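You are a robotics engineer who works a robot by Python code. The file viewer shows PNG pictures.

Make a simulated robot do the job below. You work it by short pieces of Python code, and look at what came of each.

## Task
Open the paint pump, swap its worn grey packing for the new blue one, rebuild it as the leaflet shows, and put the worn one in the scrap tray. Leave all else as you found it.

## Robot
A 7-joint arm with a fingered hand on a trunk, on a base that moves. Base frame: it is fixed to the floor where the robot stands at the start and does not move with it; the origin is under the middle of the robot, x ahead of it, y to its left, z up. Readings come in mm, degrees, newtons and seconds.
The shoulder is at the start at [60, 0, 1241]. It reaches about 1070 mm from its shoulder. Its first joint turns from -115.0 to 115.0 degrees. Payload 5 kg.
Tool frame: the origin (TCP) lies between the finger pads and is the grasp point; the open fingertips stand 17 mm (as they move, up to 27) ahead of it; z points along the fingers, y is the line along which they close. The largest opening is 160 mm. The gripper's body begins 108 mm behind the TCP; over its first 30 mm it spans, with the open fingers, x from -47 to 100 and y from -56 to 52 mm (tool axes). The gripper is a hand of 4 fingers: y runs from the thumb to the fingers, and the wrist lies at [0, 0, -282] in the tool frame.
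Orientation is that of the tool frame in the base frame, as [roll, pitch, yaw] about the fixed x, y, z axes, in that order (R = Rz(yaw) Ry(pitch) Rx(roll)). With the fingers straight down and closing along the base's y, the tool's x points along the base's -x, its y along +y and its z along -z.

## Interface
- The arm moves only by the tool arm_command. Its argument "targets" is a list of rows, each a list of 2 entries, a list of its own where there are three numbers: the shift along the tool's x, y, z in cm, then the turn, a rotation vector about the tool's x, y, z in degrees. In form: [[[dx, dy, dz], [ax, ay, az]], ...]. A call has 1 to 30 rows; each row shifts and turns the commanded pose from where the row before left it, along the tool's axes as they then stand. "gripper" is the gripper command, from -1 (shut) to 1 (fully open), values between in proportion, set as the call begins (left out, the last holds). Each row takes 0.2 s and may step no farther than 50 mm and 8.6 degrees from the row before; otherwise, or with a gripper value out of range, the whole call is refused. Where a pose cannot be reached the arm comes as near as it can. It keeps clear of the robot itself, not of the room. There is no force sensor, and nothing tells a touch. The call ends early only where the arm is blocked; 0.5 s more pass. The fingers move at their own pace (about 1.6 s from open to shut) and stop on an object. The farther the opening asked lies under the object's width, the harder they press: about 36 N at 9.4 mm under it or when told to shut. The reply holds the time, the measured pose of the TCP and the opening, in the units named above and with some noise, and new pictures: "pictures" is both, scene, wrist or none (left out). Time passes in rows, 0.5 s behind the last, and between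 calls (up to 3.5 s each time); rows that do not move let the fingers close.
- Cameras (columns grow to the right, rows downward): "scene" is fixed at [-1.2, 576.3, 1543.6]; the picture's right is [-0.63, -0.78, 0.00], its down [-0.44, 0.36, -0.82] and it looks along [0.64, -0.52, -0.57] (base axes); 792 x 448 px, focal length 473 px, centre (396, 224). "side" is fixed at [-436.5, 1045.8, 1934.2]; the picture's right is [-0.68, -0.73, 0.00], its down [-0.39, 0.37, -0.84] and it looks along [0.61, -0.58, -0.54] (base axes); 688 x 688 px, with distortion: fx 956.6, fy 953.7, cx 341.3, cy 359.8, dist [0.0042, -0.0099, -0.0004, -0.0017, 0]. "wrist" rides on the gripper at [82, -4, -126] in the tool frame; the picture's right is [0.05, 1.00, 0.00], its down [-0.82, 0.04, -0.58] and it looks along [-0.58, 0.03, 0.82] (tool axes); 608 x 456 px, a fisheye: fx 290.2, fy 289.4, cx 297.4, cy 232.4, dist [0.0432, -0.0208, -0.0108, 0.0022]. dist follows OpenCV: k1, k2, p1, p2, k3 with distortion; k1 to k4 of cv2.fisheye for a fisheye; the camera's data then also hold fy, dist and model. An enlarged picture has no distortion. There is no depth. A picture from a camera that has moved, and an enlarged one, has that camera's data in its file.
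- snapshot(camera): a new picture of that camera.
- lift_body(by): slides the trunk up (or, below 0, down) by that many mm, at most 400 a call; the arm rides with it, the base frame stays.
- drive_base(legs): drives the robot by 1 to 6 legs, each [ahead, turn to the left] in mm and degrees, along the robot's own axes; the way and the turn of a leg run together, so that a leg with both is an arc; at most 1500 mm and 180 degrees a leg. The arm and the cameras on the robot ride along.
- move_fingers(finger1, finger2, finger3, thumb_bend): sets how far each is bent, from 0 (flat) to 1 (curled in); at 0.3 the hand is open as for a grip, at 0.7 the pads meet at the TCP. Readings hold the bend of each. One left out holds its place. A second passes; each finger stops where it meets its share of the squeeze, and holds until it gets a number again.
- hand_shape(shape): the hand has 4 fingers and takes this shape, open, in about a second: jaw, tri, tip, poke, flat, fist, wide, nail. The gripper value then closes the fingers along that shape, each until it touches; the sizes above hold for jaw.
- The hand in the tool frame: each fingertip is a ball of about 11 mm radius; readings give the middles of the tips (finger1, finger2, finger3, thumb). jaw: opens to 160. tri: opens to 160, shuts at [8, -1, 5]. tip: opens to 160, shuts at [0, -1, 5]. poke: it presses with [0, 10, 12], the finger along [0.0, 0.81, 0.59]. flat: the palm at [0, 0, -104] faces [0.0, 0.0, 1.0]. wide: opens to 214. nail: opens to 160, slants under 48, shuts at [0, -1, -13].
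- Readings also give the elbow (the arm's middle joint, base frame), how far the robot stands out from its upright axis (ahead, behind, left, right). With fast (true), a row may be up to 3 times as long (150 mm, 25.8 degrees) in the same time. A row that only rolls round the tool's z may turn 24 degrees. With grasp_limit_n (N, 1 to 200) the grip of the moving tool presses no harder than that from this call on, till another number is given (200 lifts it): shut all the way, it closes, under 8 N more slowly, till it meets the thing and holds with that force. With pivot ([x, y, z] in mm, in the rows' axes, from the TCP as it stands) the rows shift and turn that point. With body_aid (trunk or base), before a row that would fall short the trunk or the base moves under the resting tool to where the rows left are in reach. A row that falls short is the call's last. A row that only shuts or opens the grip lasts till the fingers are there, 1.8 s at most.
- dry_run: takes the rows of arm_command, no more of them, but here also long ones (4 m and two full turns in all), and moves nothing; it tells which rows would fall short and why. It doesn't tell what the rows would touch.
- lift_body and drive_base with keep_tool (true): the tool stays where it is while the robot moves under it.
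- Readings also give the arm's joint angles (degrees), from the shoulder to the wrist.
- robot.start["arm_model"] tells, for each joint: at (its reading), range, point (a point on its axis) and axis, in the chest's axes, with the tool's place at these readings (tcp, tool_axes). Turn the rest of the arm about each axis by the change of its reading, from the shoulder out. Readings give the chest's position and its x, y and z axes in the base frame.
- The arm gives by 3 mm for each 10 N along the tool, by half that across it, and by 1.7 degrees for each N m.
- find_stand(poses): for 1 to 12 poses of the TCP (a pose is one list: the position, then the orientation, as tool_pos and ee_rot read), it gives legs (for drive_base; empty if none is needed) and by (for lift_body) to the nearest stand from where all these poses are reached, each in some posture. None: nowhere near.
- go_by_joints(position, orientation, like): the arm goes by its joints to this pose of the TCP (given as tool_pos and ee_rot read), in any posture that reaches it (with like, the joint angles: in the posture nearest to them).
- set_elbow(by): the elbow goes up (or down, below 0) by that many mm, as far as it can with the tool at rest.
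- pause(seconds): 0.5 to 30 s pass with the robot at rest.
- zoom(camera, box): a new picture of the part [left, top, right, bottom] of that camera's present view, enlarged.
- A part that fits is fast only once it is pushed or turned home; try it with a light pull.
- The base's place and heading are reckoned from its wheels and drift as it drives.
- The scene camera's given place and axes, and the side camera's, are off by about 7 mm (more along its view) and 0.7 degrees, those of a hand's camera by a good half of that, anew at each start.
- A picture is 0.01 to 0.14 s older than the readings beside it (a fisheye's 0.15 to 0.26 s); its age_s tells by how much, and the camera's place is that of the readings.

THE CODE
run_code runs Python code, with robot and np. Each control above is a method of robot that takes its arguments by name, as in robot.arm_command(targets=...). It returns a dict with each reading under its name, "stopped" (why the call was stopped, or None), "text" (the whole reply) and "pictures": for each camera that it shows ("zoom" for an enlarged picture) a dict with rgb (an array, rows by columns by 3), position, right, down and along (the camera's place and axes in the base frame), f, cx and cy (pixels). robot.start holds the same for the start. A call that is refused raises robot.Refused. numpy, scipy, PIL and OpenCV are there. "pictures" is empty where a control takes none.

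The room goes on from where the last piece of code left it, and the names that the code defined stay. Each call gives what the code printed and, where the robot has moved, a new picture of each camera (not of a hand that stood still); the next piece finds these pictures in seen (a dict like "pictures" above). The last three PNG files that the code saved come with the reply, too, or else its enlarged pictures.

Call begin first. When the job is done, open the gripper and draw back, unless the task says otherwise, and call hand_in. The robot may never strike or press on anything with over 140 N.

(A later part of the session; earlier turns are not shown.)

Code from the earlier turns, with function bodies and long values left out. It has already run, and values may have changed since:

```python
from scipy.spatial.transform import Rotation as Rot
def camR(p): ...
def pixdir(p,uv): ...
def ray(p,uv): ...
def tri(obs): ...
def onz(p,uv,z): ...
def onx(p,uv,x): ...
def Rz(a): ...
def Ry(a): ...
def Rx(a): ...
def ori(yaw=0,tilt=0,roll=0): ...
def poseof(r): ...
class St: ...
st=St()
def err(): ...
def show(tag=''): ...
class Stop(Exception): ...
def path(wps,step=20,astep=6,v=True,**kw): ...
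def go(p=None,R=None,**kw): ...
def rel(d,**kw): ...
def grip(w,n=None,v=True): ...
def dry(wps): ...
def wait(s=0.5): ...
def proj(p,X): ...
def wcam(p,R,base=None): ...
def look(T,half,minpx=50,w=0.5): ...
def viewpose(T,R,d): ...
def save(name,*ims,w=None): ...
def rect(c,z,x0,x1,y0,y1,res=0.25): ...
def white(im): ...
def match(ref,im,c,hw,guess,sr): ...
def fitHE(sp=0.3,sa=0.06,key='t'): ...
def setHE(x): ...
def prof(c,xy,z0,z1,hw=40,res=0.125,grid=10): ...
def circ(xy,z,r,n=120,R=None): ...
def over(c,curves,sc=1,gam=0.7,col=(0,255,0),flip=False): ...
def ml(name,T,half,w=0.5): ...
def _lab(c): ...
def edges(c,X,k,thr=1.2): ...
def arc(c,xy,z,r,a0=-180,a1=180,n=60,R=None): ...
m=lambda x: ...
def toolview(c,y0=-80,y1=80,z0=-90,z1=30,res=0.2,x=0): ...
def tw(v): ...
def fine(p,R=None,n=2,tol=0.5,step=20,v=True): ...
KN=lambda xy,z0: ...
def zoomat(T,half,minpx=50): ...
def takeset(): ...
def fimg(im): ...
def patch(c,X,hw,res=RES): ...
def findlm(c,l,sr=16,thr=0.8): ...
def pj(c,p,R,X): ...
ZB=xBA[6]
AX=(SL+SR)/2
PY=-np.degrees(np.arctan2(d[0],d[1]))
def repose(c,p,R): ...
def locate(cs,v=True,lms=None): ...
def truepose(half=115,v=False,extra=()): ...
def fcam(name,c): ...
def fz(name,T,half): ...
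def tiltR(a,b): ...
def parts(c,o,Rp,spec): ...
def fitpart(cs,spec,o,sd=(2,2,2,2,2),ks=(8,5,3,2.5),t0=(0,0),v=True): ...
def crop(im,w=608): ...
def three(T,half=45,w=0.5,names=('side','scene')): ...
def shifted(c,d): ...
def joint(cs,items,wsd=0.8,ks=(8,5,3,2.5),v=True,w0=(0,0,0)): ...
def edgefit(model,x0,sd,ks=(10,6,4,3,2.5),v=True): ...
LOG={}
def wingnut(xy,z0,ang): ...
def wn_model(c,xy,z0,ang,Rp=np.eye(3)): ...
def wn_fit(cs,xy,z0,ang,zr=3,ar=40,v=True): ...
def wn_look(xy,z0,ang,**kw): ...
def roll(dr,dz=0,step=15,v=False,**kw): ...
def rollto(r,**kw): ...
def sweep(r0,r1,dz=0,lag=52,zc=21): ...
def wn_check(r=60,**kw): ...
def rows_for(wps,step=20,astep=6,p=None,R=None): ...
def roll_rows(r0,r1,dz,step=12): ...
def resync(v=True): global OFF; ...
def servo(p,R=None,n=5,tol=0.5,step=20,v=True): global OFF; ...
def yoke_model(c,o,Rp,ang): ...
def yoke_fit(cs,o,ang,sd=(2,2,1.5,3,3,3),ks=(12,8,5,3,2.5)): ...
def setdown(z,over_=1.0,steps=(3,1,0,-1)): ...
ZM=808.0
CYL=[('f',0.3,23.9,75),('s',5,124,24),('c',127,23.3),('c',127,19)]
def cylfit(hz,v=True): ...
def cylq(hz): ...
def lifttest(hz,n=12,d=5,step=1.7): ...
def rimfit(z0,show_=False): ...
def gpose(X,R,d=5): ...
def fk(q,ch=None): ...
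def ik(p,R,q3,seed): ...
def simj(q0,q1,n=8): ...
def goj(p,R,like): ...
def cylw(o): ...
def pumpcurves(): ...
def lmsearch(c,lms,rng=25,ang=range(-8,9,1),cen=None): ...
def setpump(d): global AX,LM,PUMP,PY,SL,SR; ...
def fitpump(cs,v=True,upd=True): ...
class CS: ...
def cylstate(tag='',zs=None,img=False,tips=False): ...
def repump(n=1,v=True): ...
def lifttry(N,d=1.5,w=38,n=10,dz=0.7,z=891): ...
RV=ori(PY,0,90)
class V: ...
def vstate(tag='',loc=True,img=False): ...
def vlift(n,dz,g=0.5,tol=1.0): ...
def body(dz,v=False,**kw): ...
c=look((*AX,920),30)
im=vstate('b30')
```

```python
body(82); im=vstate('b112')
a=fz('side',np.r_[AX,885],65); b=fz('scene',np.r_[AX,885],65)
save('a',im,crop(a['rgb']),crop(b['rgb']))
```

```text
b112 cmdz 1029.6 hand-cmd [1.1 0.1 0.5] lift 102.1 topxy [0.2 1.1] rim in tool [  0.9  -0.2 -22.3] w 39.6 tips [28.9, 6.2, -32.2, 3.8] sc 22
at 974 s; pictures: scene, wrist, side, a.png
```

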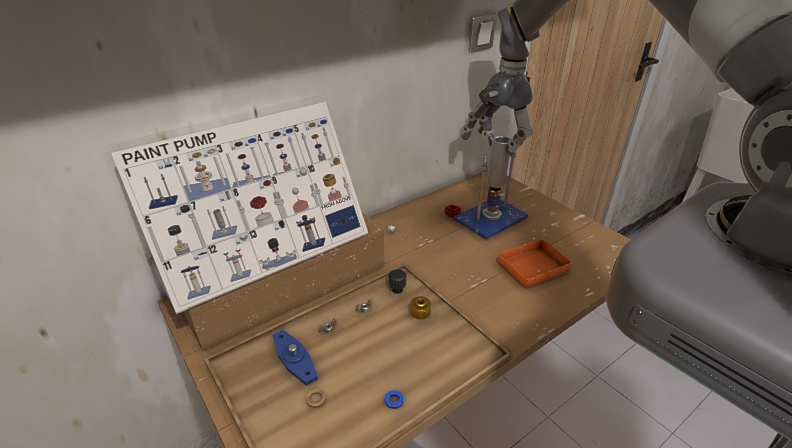

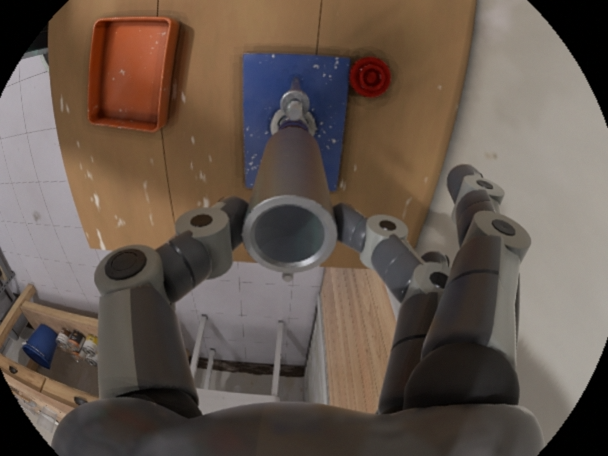

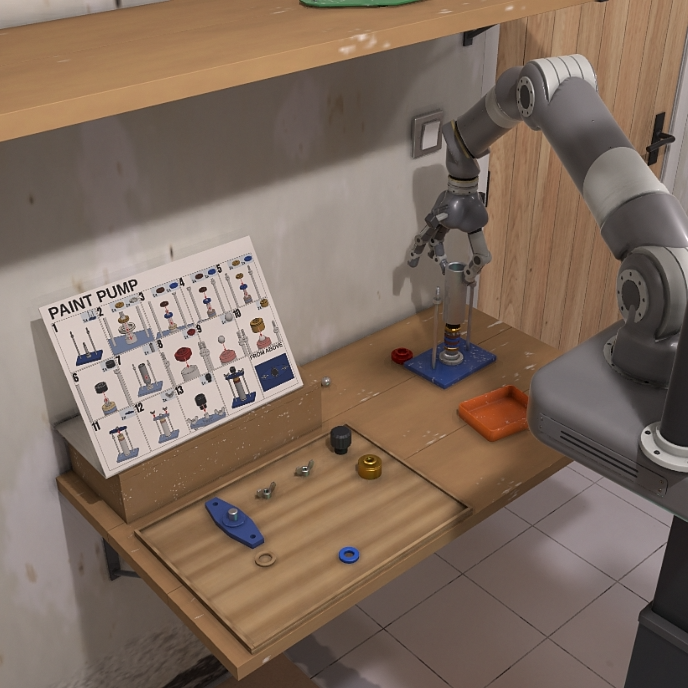

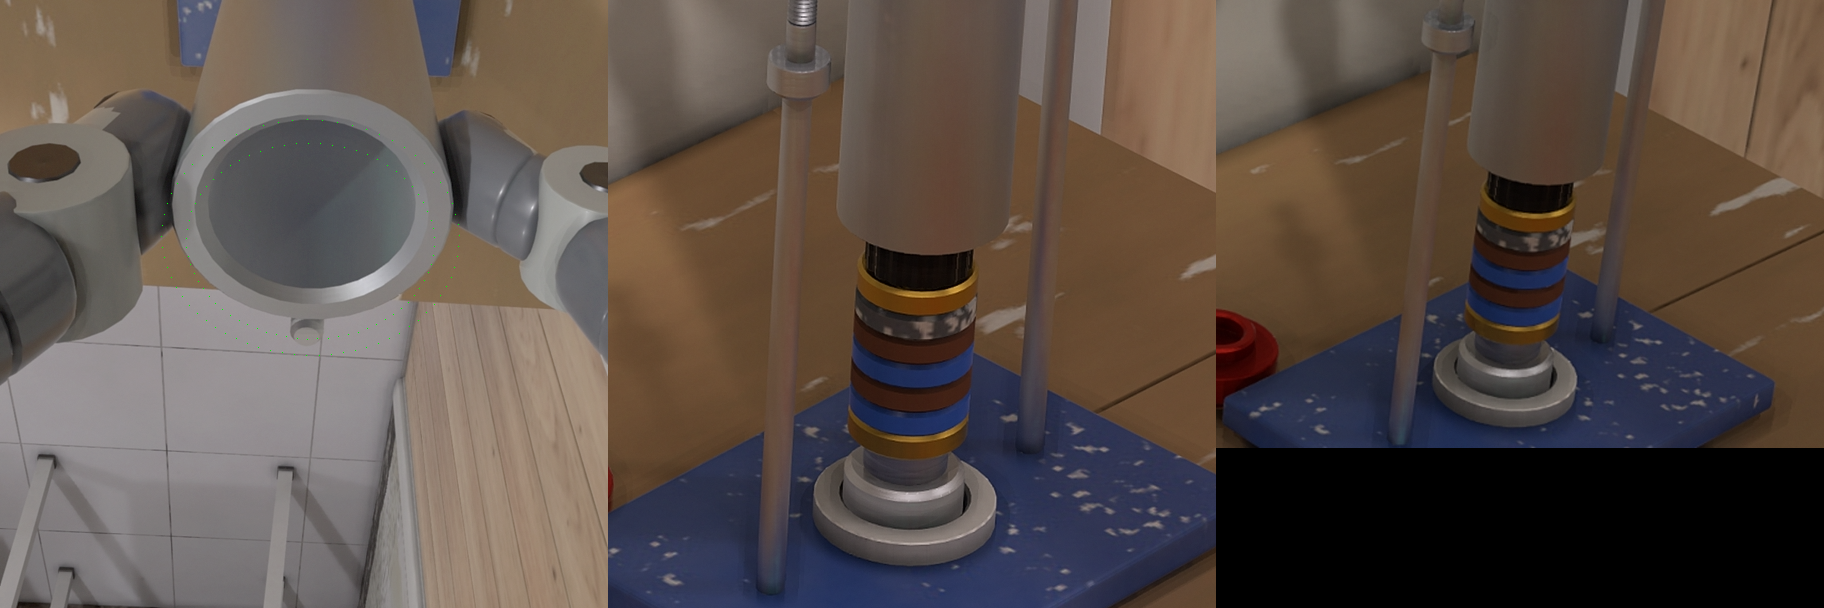

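```python
V.z0=-15; im=vstate('now')
body(14); im=vstate('b126')
wait(2); im=vstate('rest')
a=fz('side',np.r_[AX,920],50); b=fz('scene',np.r_[AX,920],50)
save('a',im,crop(a['rgb']),crop(b['rgb']))
```

```text
now cmdz 1029.6 hand-cmd [1.  0.1 0.8] lift 92.5 topxy [0.2 0.4] rim in tool [  0.1  -0.2 -12.4] w 39.6 tips [28.9, 6.2, -32.2, 3.8] sc 105
b126 cmdz 1043.6 hand-cmd [0.6 0.4 0.5] lift 106.5 topxy [-0.2  0.9] rim in tool [  0.3  -0.1 -12.7] w 39.6 tips [28.9, 6.2, -32.2, 3.8] sc 100
rest cmdz 1043.6 hand-cmd [0.7 0.4 0.5] lift 106.3 topxy [-0.1  0.7] rim in tool [  0.1  -0.2 -12.5] w 39.6 tips [28.9, 6.2, -32.2, 3.8] sc 104
at 980 s; pictures: scene, wrist, side, a.png
```

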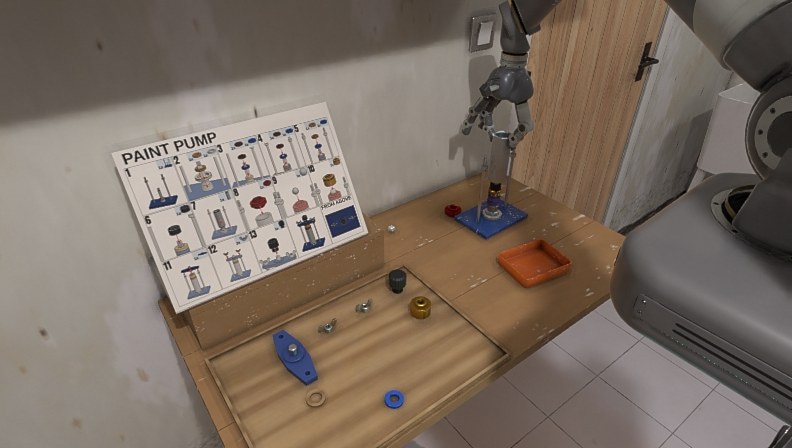

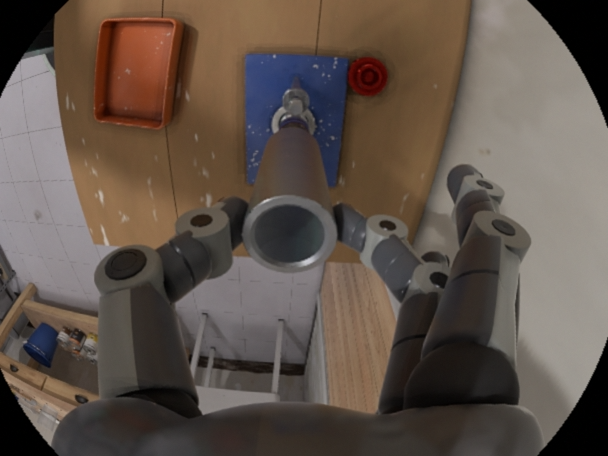

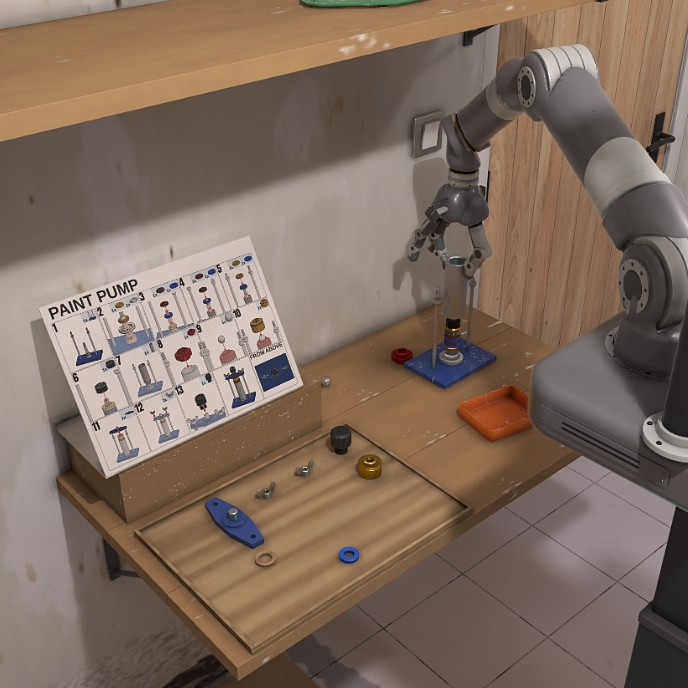

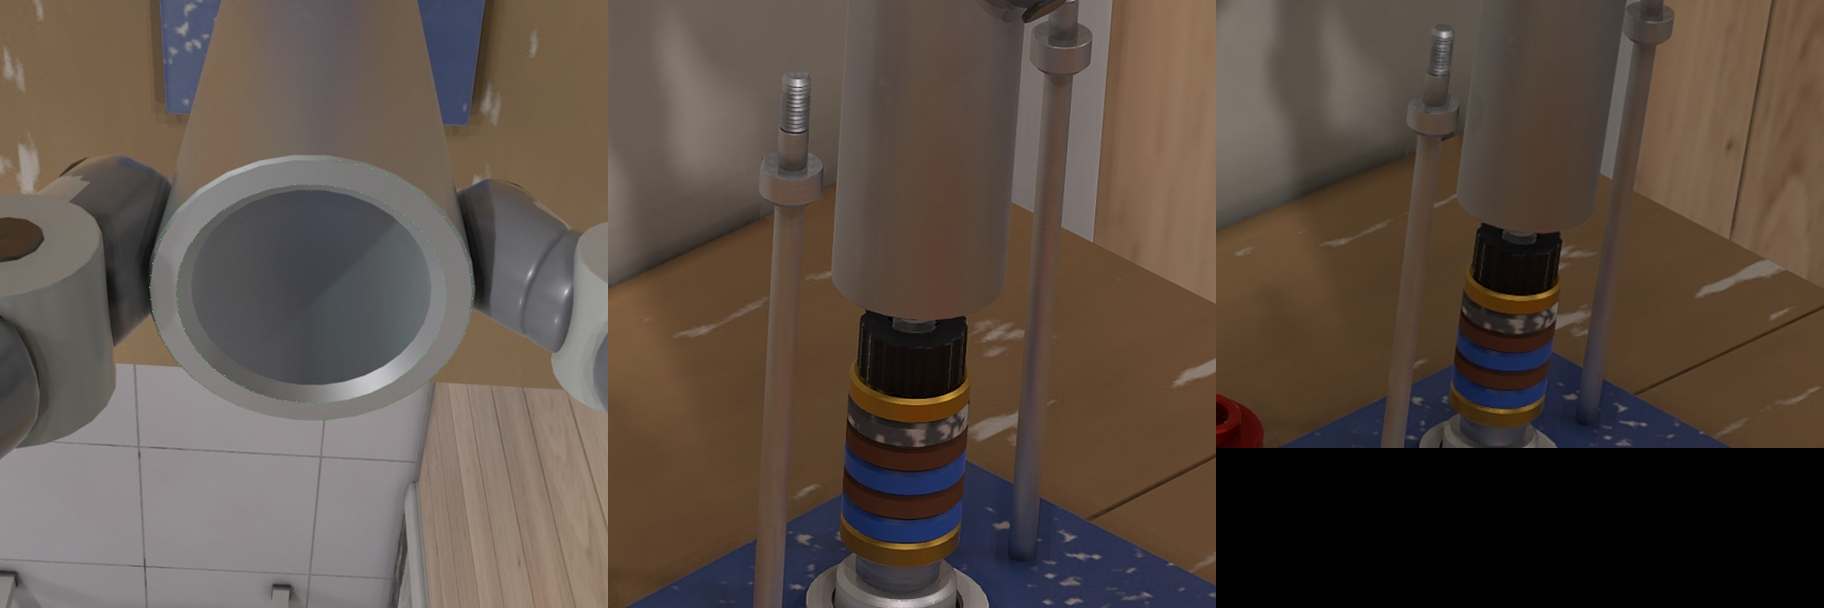

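```python
print(st.r['fingertips'])
body(11)
CY1=np.array([590.,-165.])
path([((AX[0]-6,AX[1],st.p[2]),None)],step=3,v=False) if False else None
z=st.p[2]
path([((AX[0]-8,AX[1],z),None),((600,AX[1],z),None),((590,AX[1]+15,z),None),((*CY1,z),None)],step=8)
y,sc,im=rimfit(V.z0); print(y,sc,st.r['width']); V.z0=y[2]
zt=800.3+127+V.z0   # TCP height when it stands
body(zt+8-st.p[2]); show()
y,sc,im=rimfit(V.z0); print(y,sc,st.r['width']); V.z0=y[2]
a=fz('side',np.r_[CY1,860],80); b=fz('scene',np.r_[CY1,860],80)
save('a',im,crop(a['rgb']),crop(b['rgb']))
```

```text
[[29.8, 94.7, 5.6], [0.0, 28.9, 6.2], [-30.2, 94.4, 3.9], [-0.2, -32.2, 3.8]]
 pos [ 591.7 -163.2 1054.9] e [1.7  1.82 0.3 ] a [-0.   -0.2  -0.09] w 39.6 q [16, 43, -2, 101, -8, 42, -29] elb [342, -78, 1632] 
[  0.23  -0.09 -12.48] 111 39.6
 pos [ 590.4 -164.1  924.1] e [0.4  0.92 1.28] a [ 0.1  -0.1  -0.09] w 39.6 q [16, 43, -2, 101, -8, 41, -30] elb [344, -78, 1501] 
[ -0.    -0.11 -12.17] 105 39.6
at 992 s; pictures: scene, wrist, side, a.png
```

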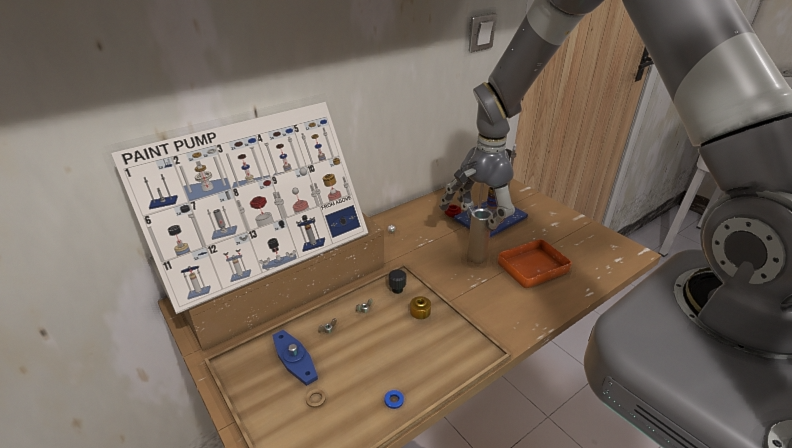

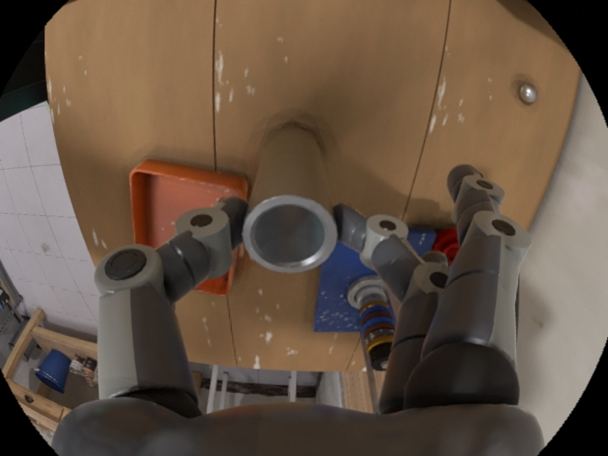

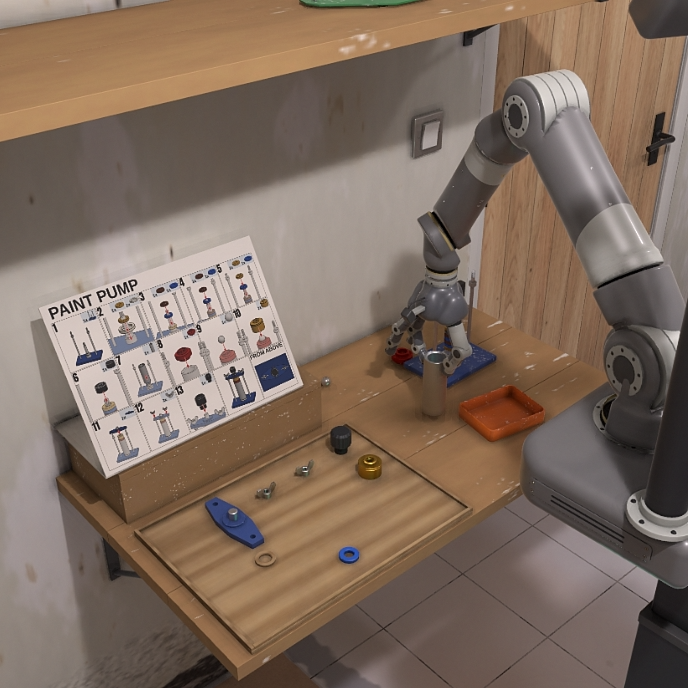

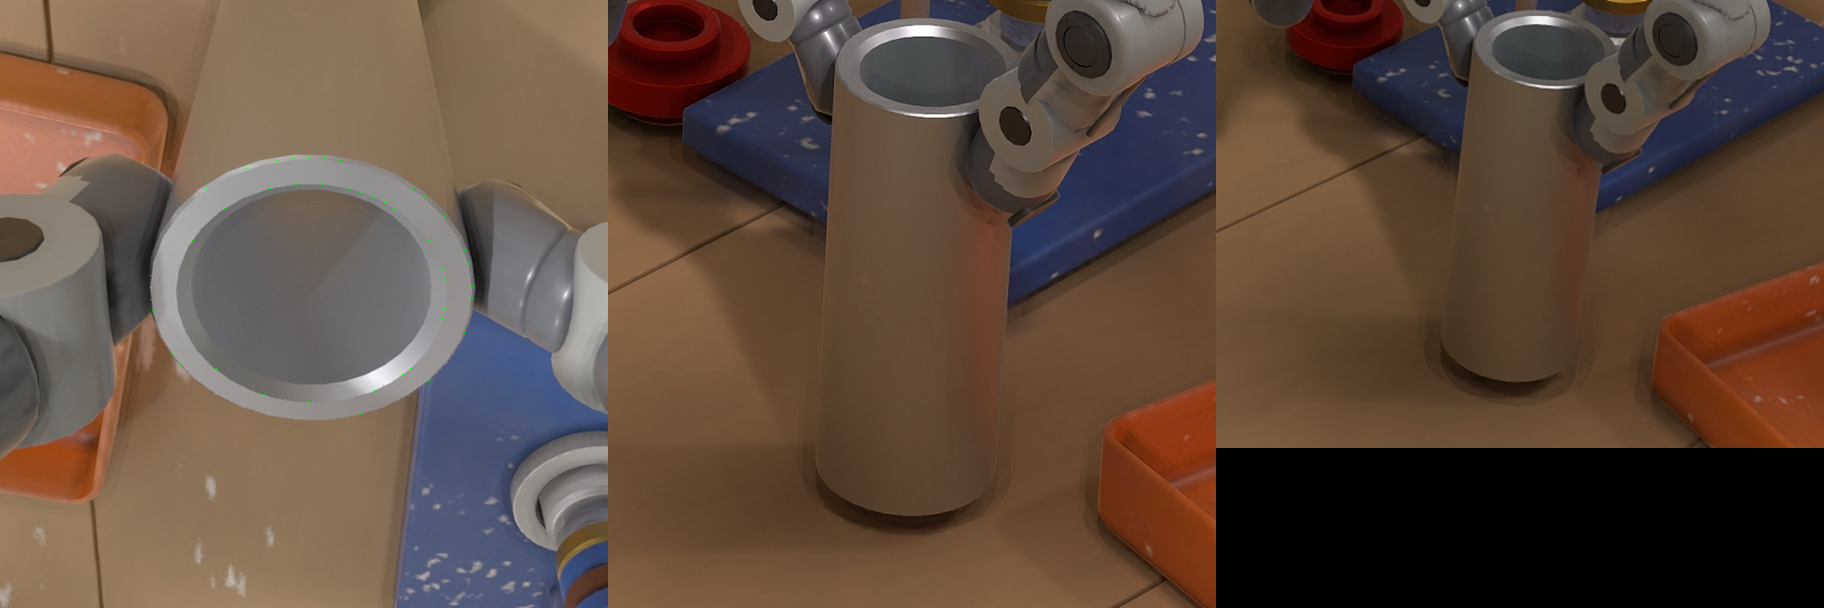

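```python
body(19)
z=st.p[2]; CY2=np.array([520.,425.])
path([((585,-160,z),None),((465,-45,z),None),((458,-25,z),None),((455,300,z),None),((460,330,z),None),((*CY2,z),None)],step=14)
y,sc,im=rimfit(V.z0); print(y,sc,st.r['width']); V.z0=y[2]
zt=ZM+127+V.z0
body(zt+5-st.p[2]); show()
cs=[look(tw((0,0,100)),50),fz('side',np.r_[CY2,870],85),fz('scene',np.r_[CY2,870],85)]
x,ims=fitpart(cs,CYL,np.r_[CY2,ZM+5],sd=(3,3,4,2,2),ks=(20,12,8,5,3,2.5))
save('a',*[crop(i) for i in ims])
```

```text
pos [520.6 426.2 943.4] e [0.64 1.21 1.58] a [ 0.1  -0.2  -0.19] w 38.8 q [-47, 50, -6, 85, -7, 52, 26] elb [283, 234, 1477] 
[  0.41  -0.57 -12.17] 85 38.8
 pos [518.7 424.4 929.7] e [-1.26 -0.59  1.87] a [ 0.2  -0.3  -0.19] w 37.0 q [-47, 51, -6, 86, -6, 51, 26] elb [286, 233, 1467] 
fit [520.01 426.95 815.06   0.05   0.11] inl 314/690 med 0.56
at 1006 s; pictures: scene, wrist, side, a.png
```

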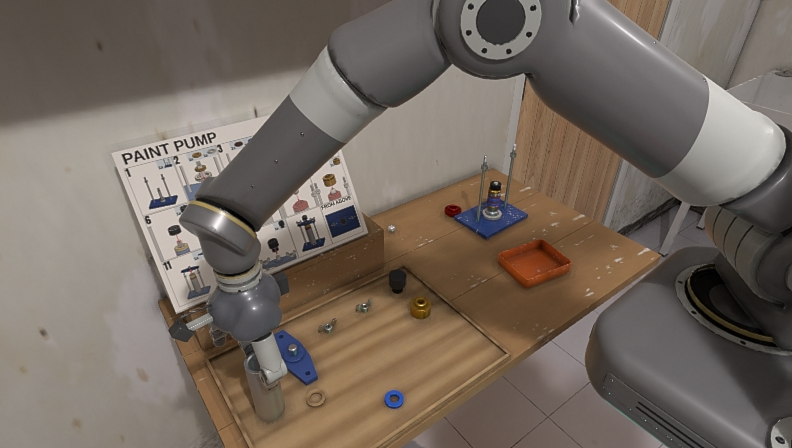

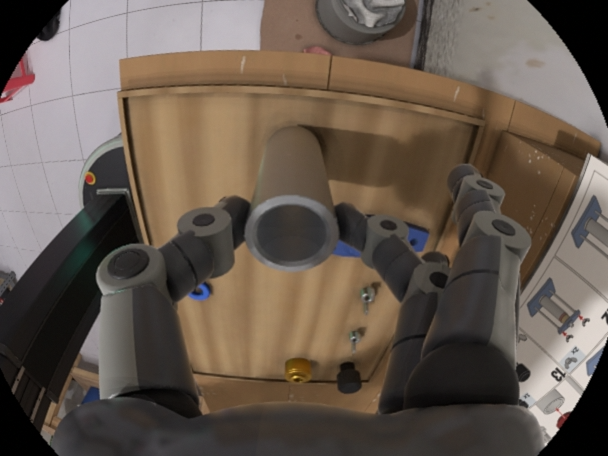

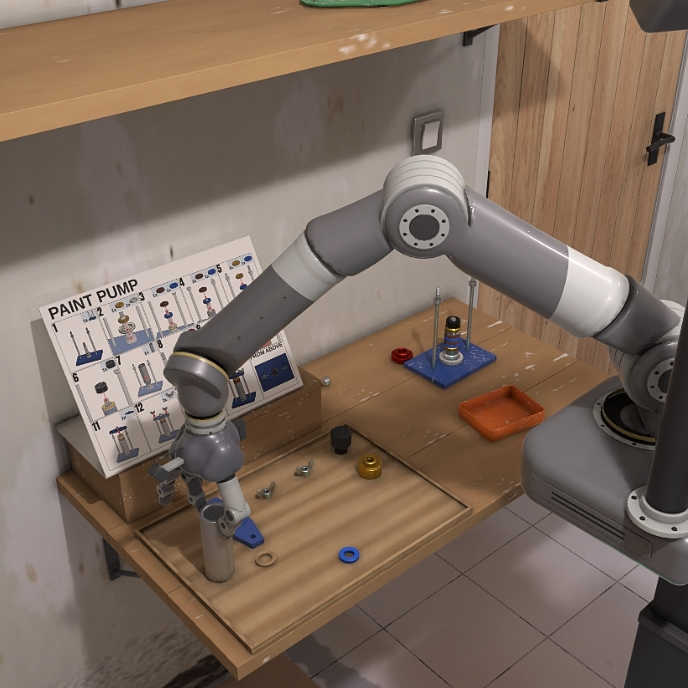

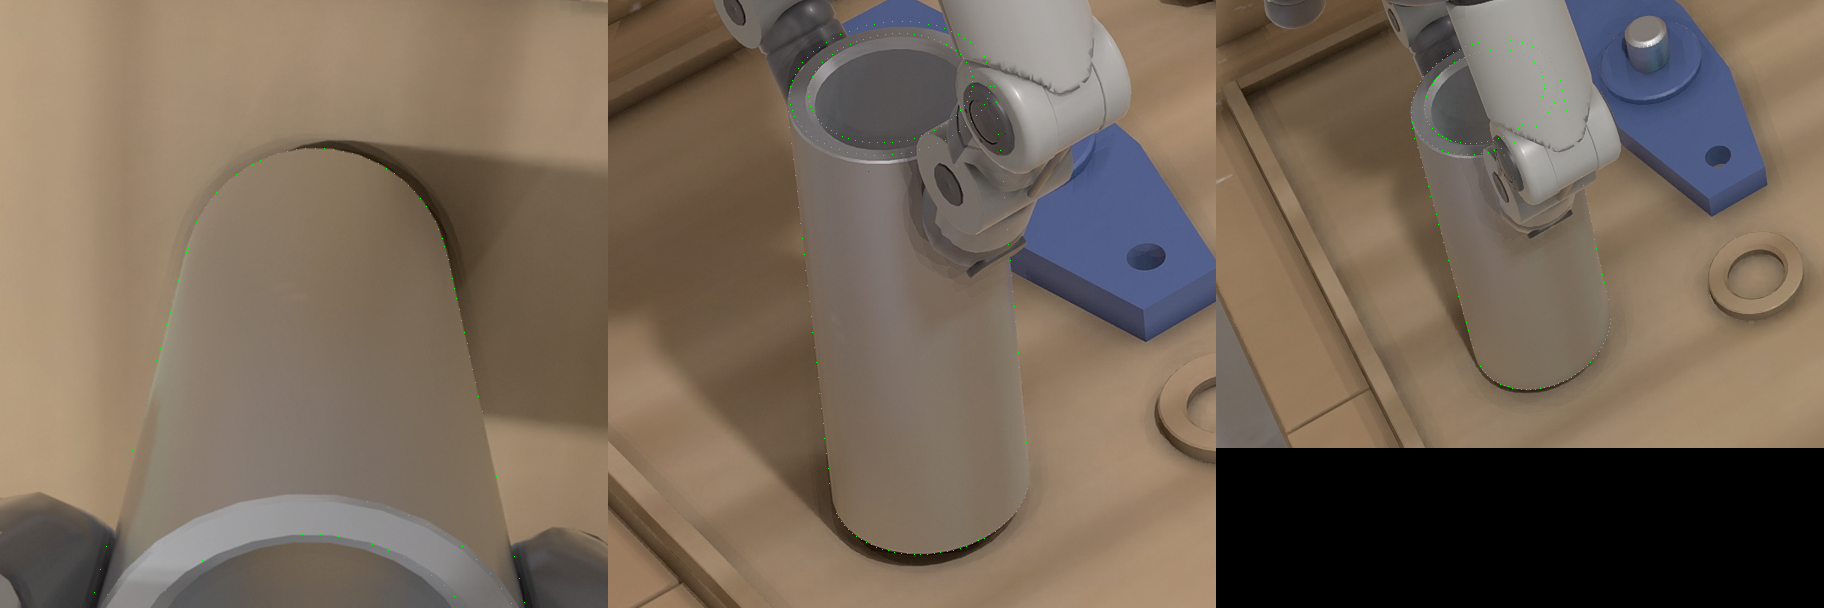

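```python
for dz in (-3,-2,-1.5):
    body(dz); print(err()[0],st.r['width'])
y,sc,im=rimfit(V.z0); print(y,sc,'top z',tw(y)[2])
a=fz('side',np.r_[CY2,820],45)
save('a',im,crop(a['rgb']))
```

```text
[-0.26  2.11 -0.43] 37.0
[0.14 1.21 0.27] 37.6
[0.34 0.71 2.07] 37.8
[  0.07   0.51 -11.53] 105 top z 934.736505073801
at 1008 s; pictures: scene, wrist, side, a.png
```

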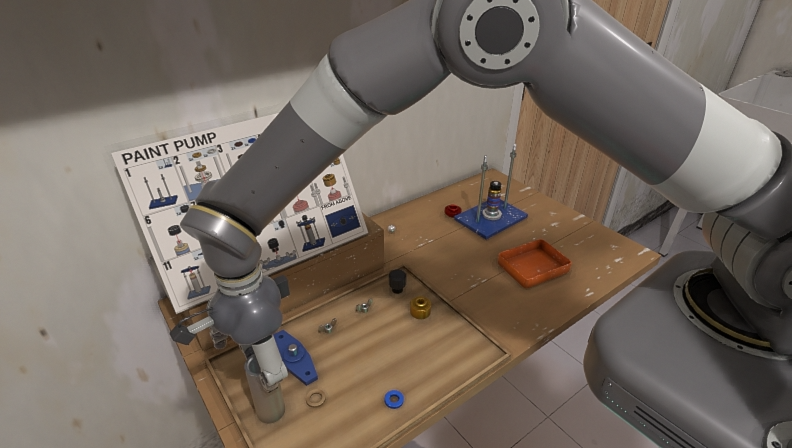

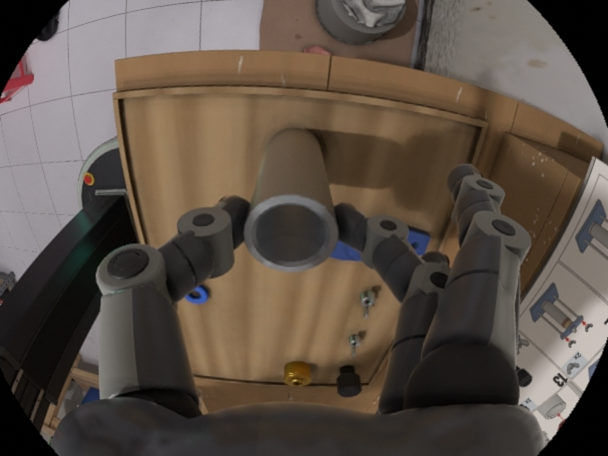

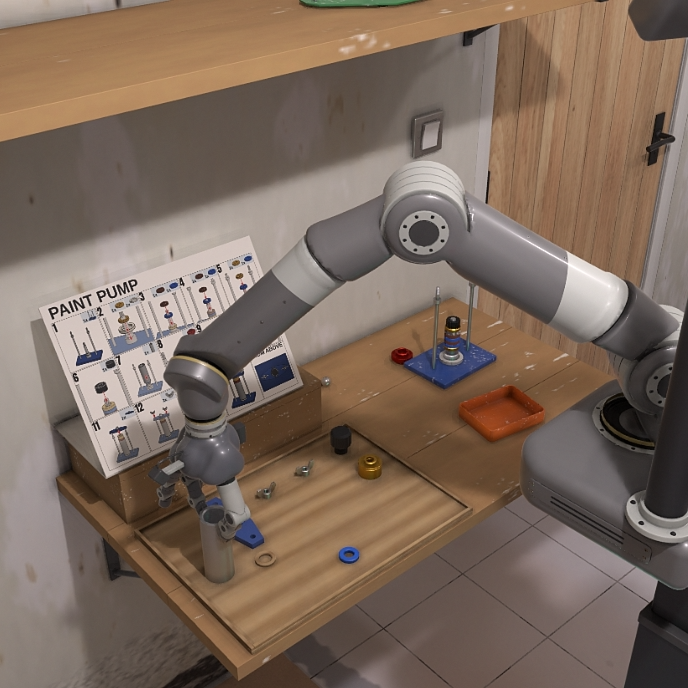

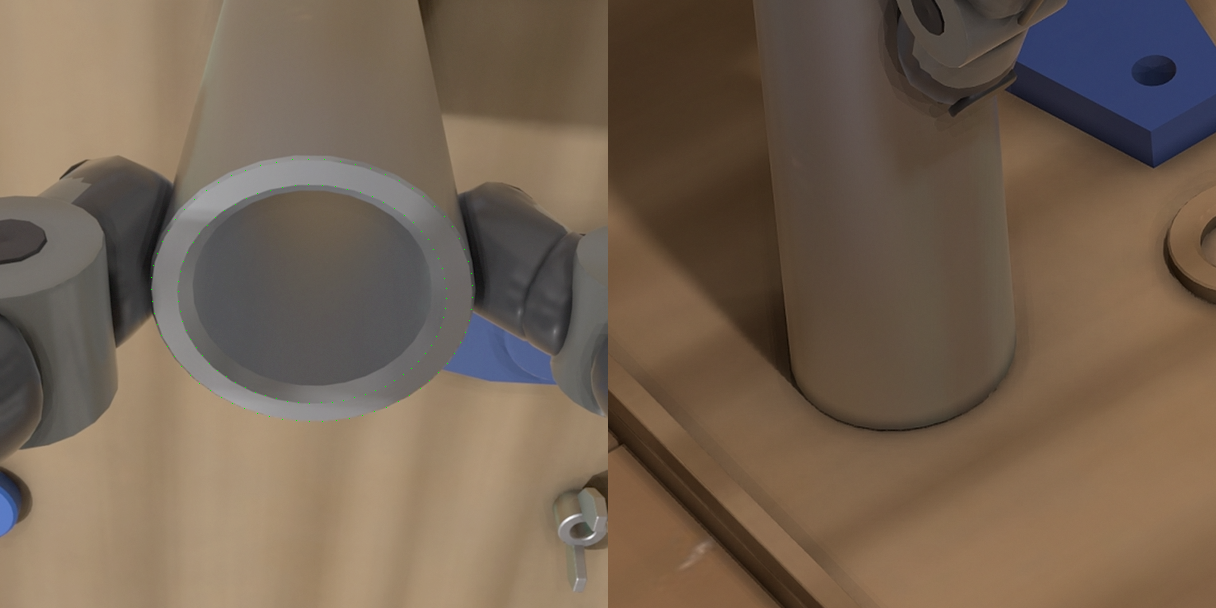

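```python
grip(42); grip(48); grip(62); wait(0.5)
LOG['cyl']=(st.p.copy(),st.R.copy())
y,sc,im=rimfit(V.z0); print(y,sc,'top',tw(y)); LOG['cyl_top']=tw(y)
rel((0,0,50),step=10)
cs=[look(np.r_[CY2,880],70),fz('side',np.r_[CY2,870],85),fz('scene',np.r_[CY2,870],85)]
x,ims=fitpart(cs,CYL,np.r_[CY2,ZM],sd=(3,3,2,1,1),ks=(20,12,8,5,3,2.5)); LOG['cylx']=x
save('a',*[crop(i) for i in ims])
print(st.r['trunk travel left (down, up)'])
```

```text
grip 42 -> 41.9 [[-0.2, 32.6, 5.7], [-0.3, -33.2, 3.5]] [0.04 0.61 1.67]
grip 48 -> 47.3 [[-0.5, 34.9, 5.4], [0.1, -36.4, 3.7]] [-0.06  0.51  1.57]
grip 62 -> 60.8 [[-0.6, 41.3, 6.2], [-0.7, -42.7, 4.4]] [-0.06  0.51  1.57]
[  0.83   1.12 -11.8 ] 102 top [520.97 426.27 934.71]
 pos [520.3 425.  973. ] e [0.34 0.01 1.67] a [ 0.2  -0.3  -0.19] w 60.9 q [-48, 46, -7, 86, -8, 56, 24] elb [270, 224, 1486] 
fit [522.27 426.87 807.46  -0.08  -0.51] inl 300/690 med 0.73
[-854.0, 136.0]
at 1014 s; pictures: scene, wrist, side, a.png
```

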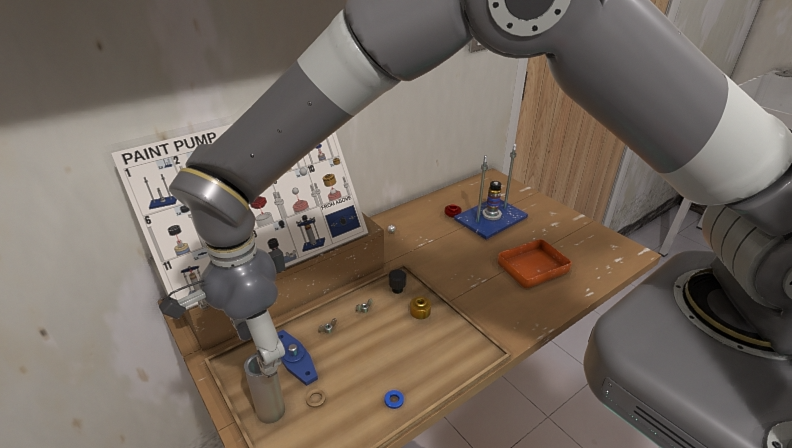

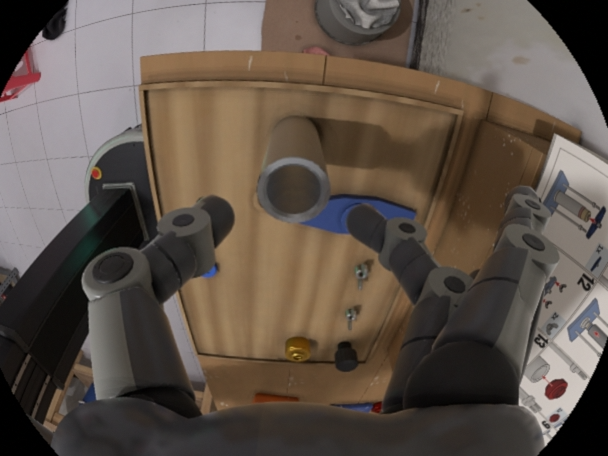

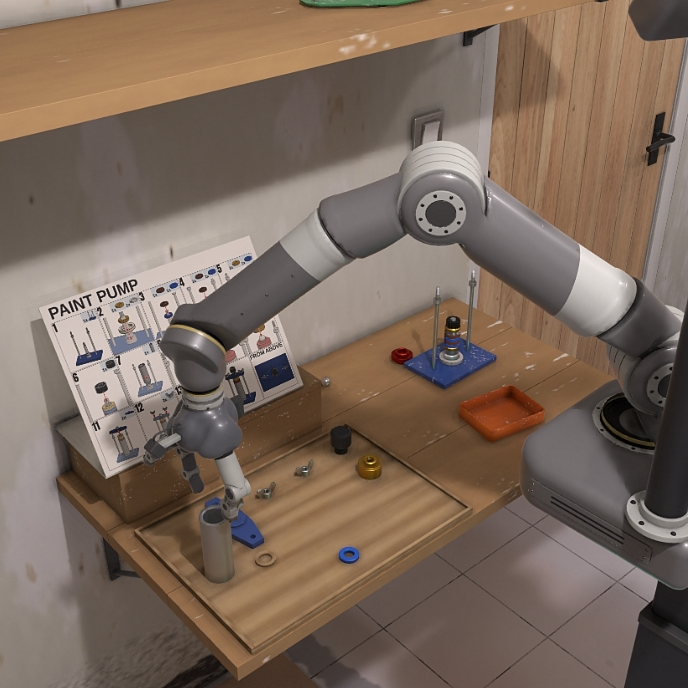

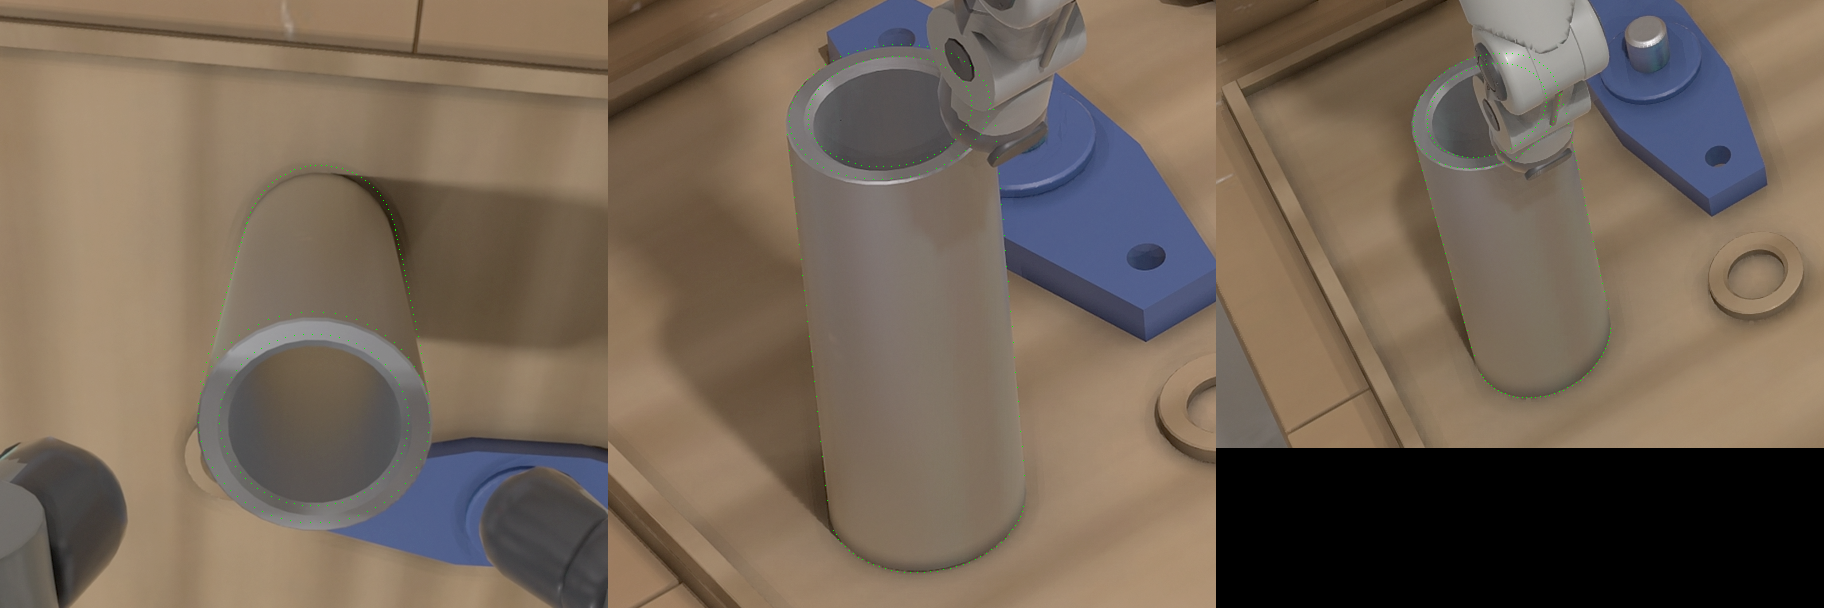

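```python
body(-4)
go((520,425,1060),step=20,v=False)
a=fz('side',np.r_[AX,875],55); b=fz('scene',np.r_[AX,875],55)
go((600,-120,1060),step=35,v=False)
go((AX[0]-110,AX[1]+10,1045),step=25,v=False)
st.roll=90; rollto(170); go((AX[0]-120,AX[1],975),step=15)
c0=look((*AX,ZB),115); c=look((*AX,880),50,w=0); locate([c0,c])
save('a',prof(a,AX,815,935,hw=30,res=0.125),prof(b,AX,815,935,hw=30,res=0.125),prof(c,AX,815,935,hw=30,res=0.125))
save('b',crop(a['rgb']),c)
```

```text
pos [ 564.1 -324.3  976.4] e [-1.71  1.7   1.37] a [0.2  0.03 0.01] w 60.9 q [10, 47, -32, 91, 14, 60, 11] elb [356, -76, 1481] 
locate n=59 true-read [ 1.27 -1.8  -0.3   0.   -0.    0.06] sd [0.16 0.16 0.15] res 0.14
at 1025 s; pictures: scene, wrist, side, a.png, b.png
```

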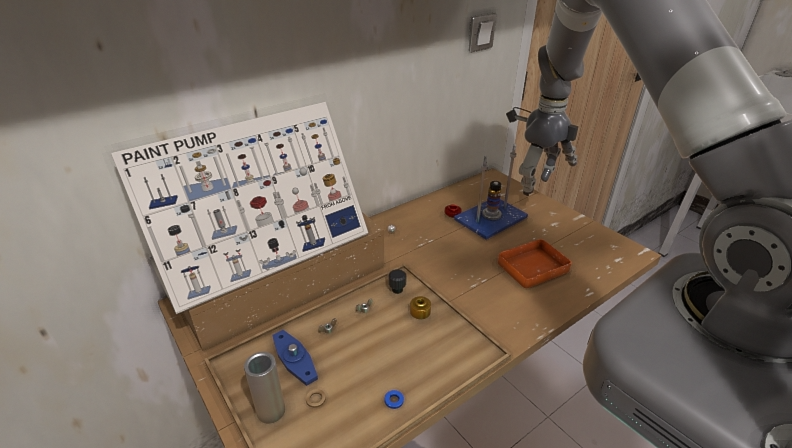

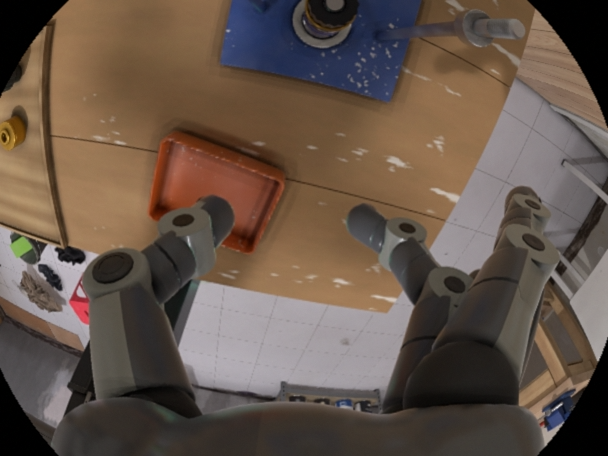

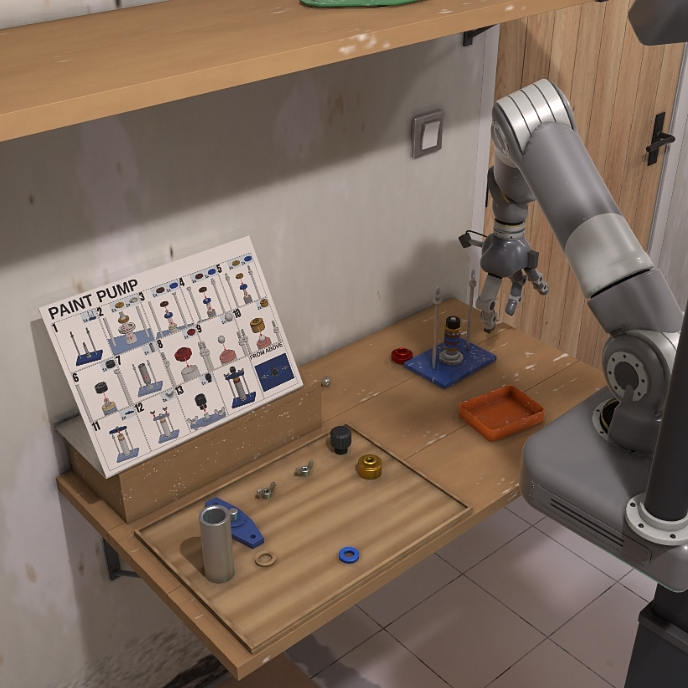

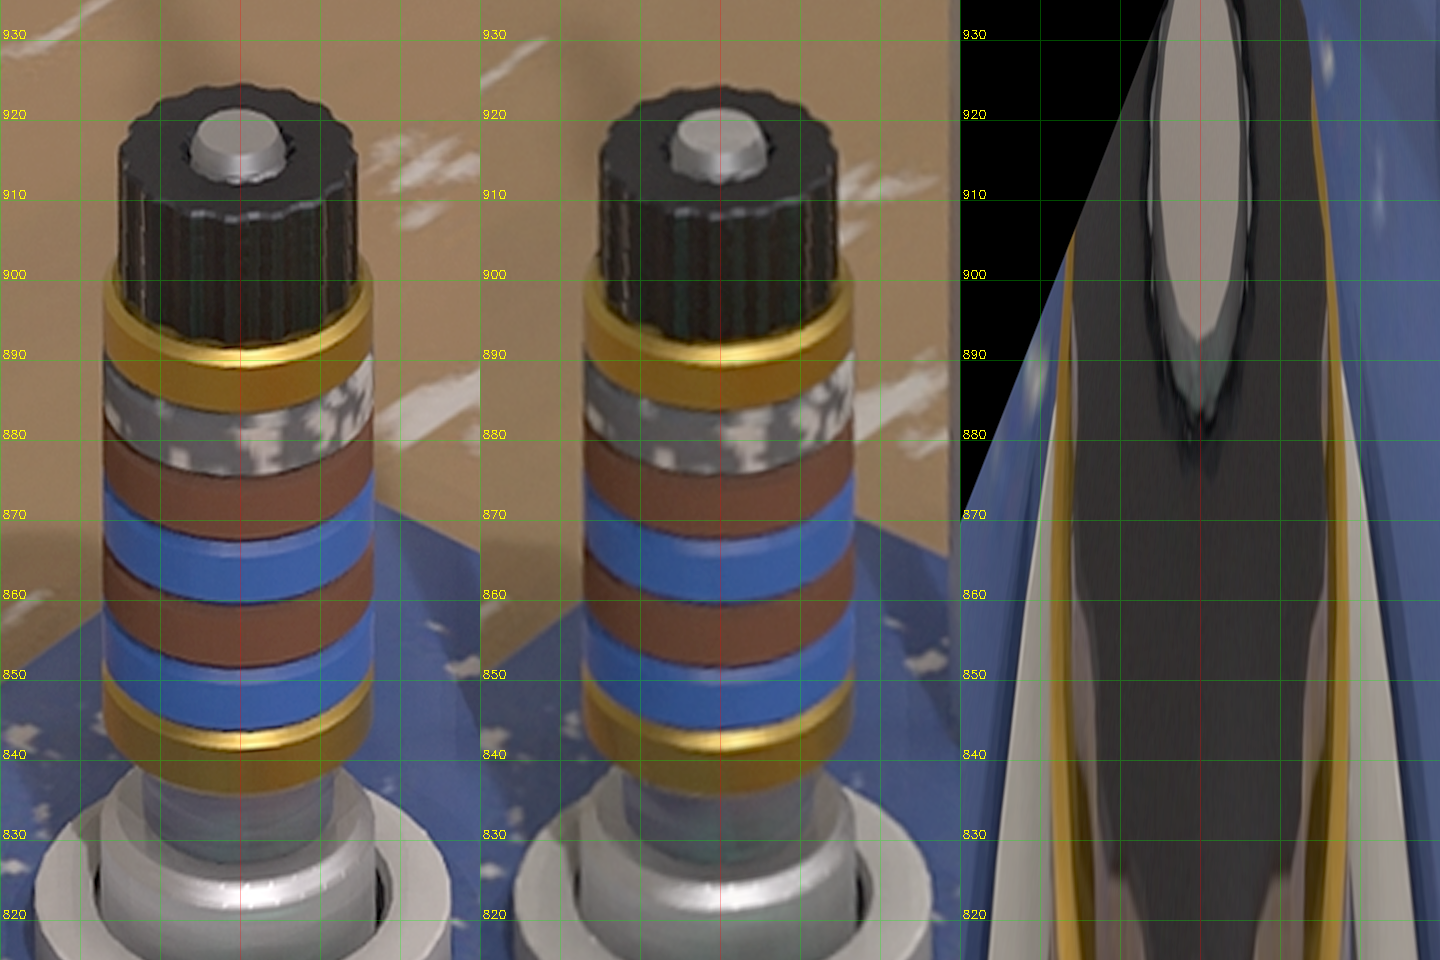

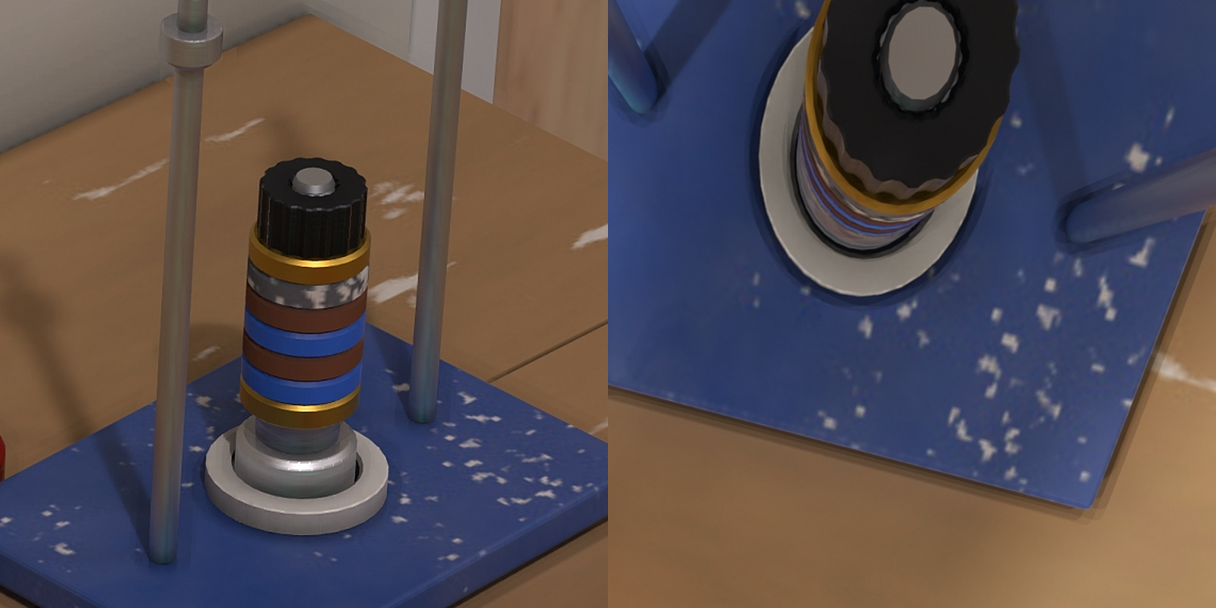

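```python
go((st.p[0],st.p[1],1050),step=20,v=False); rollto(90); grip(42,200)
RV=ori(PY,0,90); go((*AX,1050),RV,step=20); servo((*AX,980),RV,step=12)
q,Q,cs=servo((*AX,917),RV,step=8,tol=0.4)
out=[]
for r in (105,118,75,62):
    rollto(r,step=5); q,Q,cs=truepose(); print(r,np.round(q-[*AX,0],1),np.round(err()[1],2),st.r['joint angles'])
    if r in (118,62): out+=[crop(fz('side',np.r_[AX,975],95)['rgb'],688),crop(fz('scene',np.r_[AX,975],95)['rgb'])]
rollto(90)
save('a',out[0],out[1]); save('b',out[2],out[3])
```

```text
grip 42 -> 37.9 [[-0.8, 29.1, 5.8], [-0.1, -32.4, 4.0]] [-2.21  0.1   1.87]
 pos [ 683.9 -324.4 1050.5] e [-1.92  1.58  0.47] a [-0.1   0.1  -0.19] w 41.1 q [20, 52, -15, 62, -10, 80, -56] elb [370, -120, 1447] 
servo err [-0.32  0.25  0.45] OFF [0.25 0.07 0.98] it 0
servo err [-0.04  0.38  0.24] OFF [0.21 0.25 1.09] it 0
105 [ -0.2  -0.8 917.7] [-0.04  0.22  0.21] [19.3, 62.7, -15.8, 62.9, -1.5, 66.3, -38.6]
118 [ -0.4  -0.1 917.2] [0.01 0.22 0.01] [17.9, 63.1, -18.5, 62.9, 1.4, 66.9, -27.1]
75 [ -1.    0.1 917.4] [-0.15  0.17  0.01] [22.1, 61.9, -10.1, 63.4, -7.0, 65.1, -65.1]
62 [ -1.1  -0.3 917.5] [-0.09 -0.05  0.11] [23.8, 61.7, -7.2, 63.3, -10.0, 64.9, -76.5]
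at 1044 s; pictures: scene, wrist, side, a.png, b.png
```

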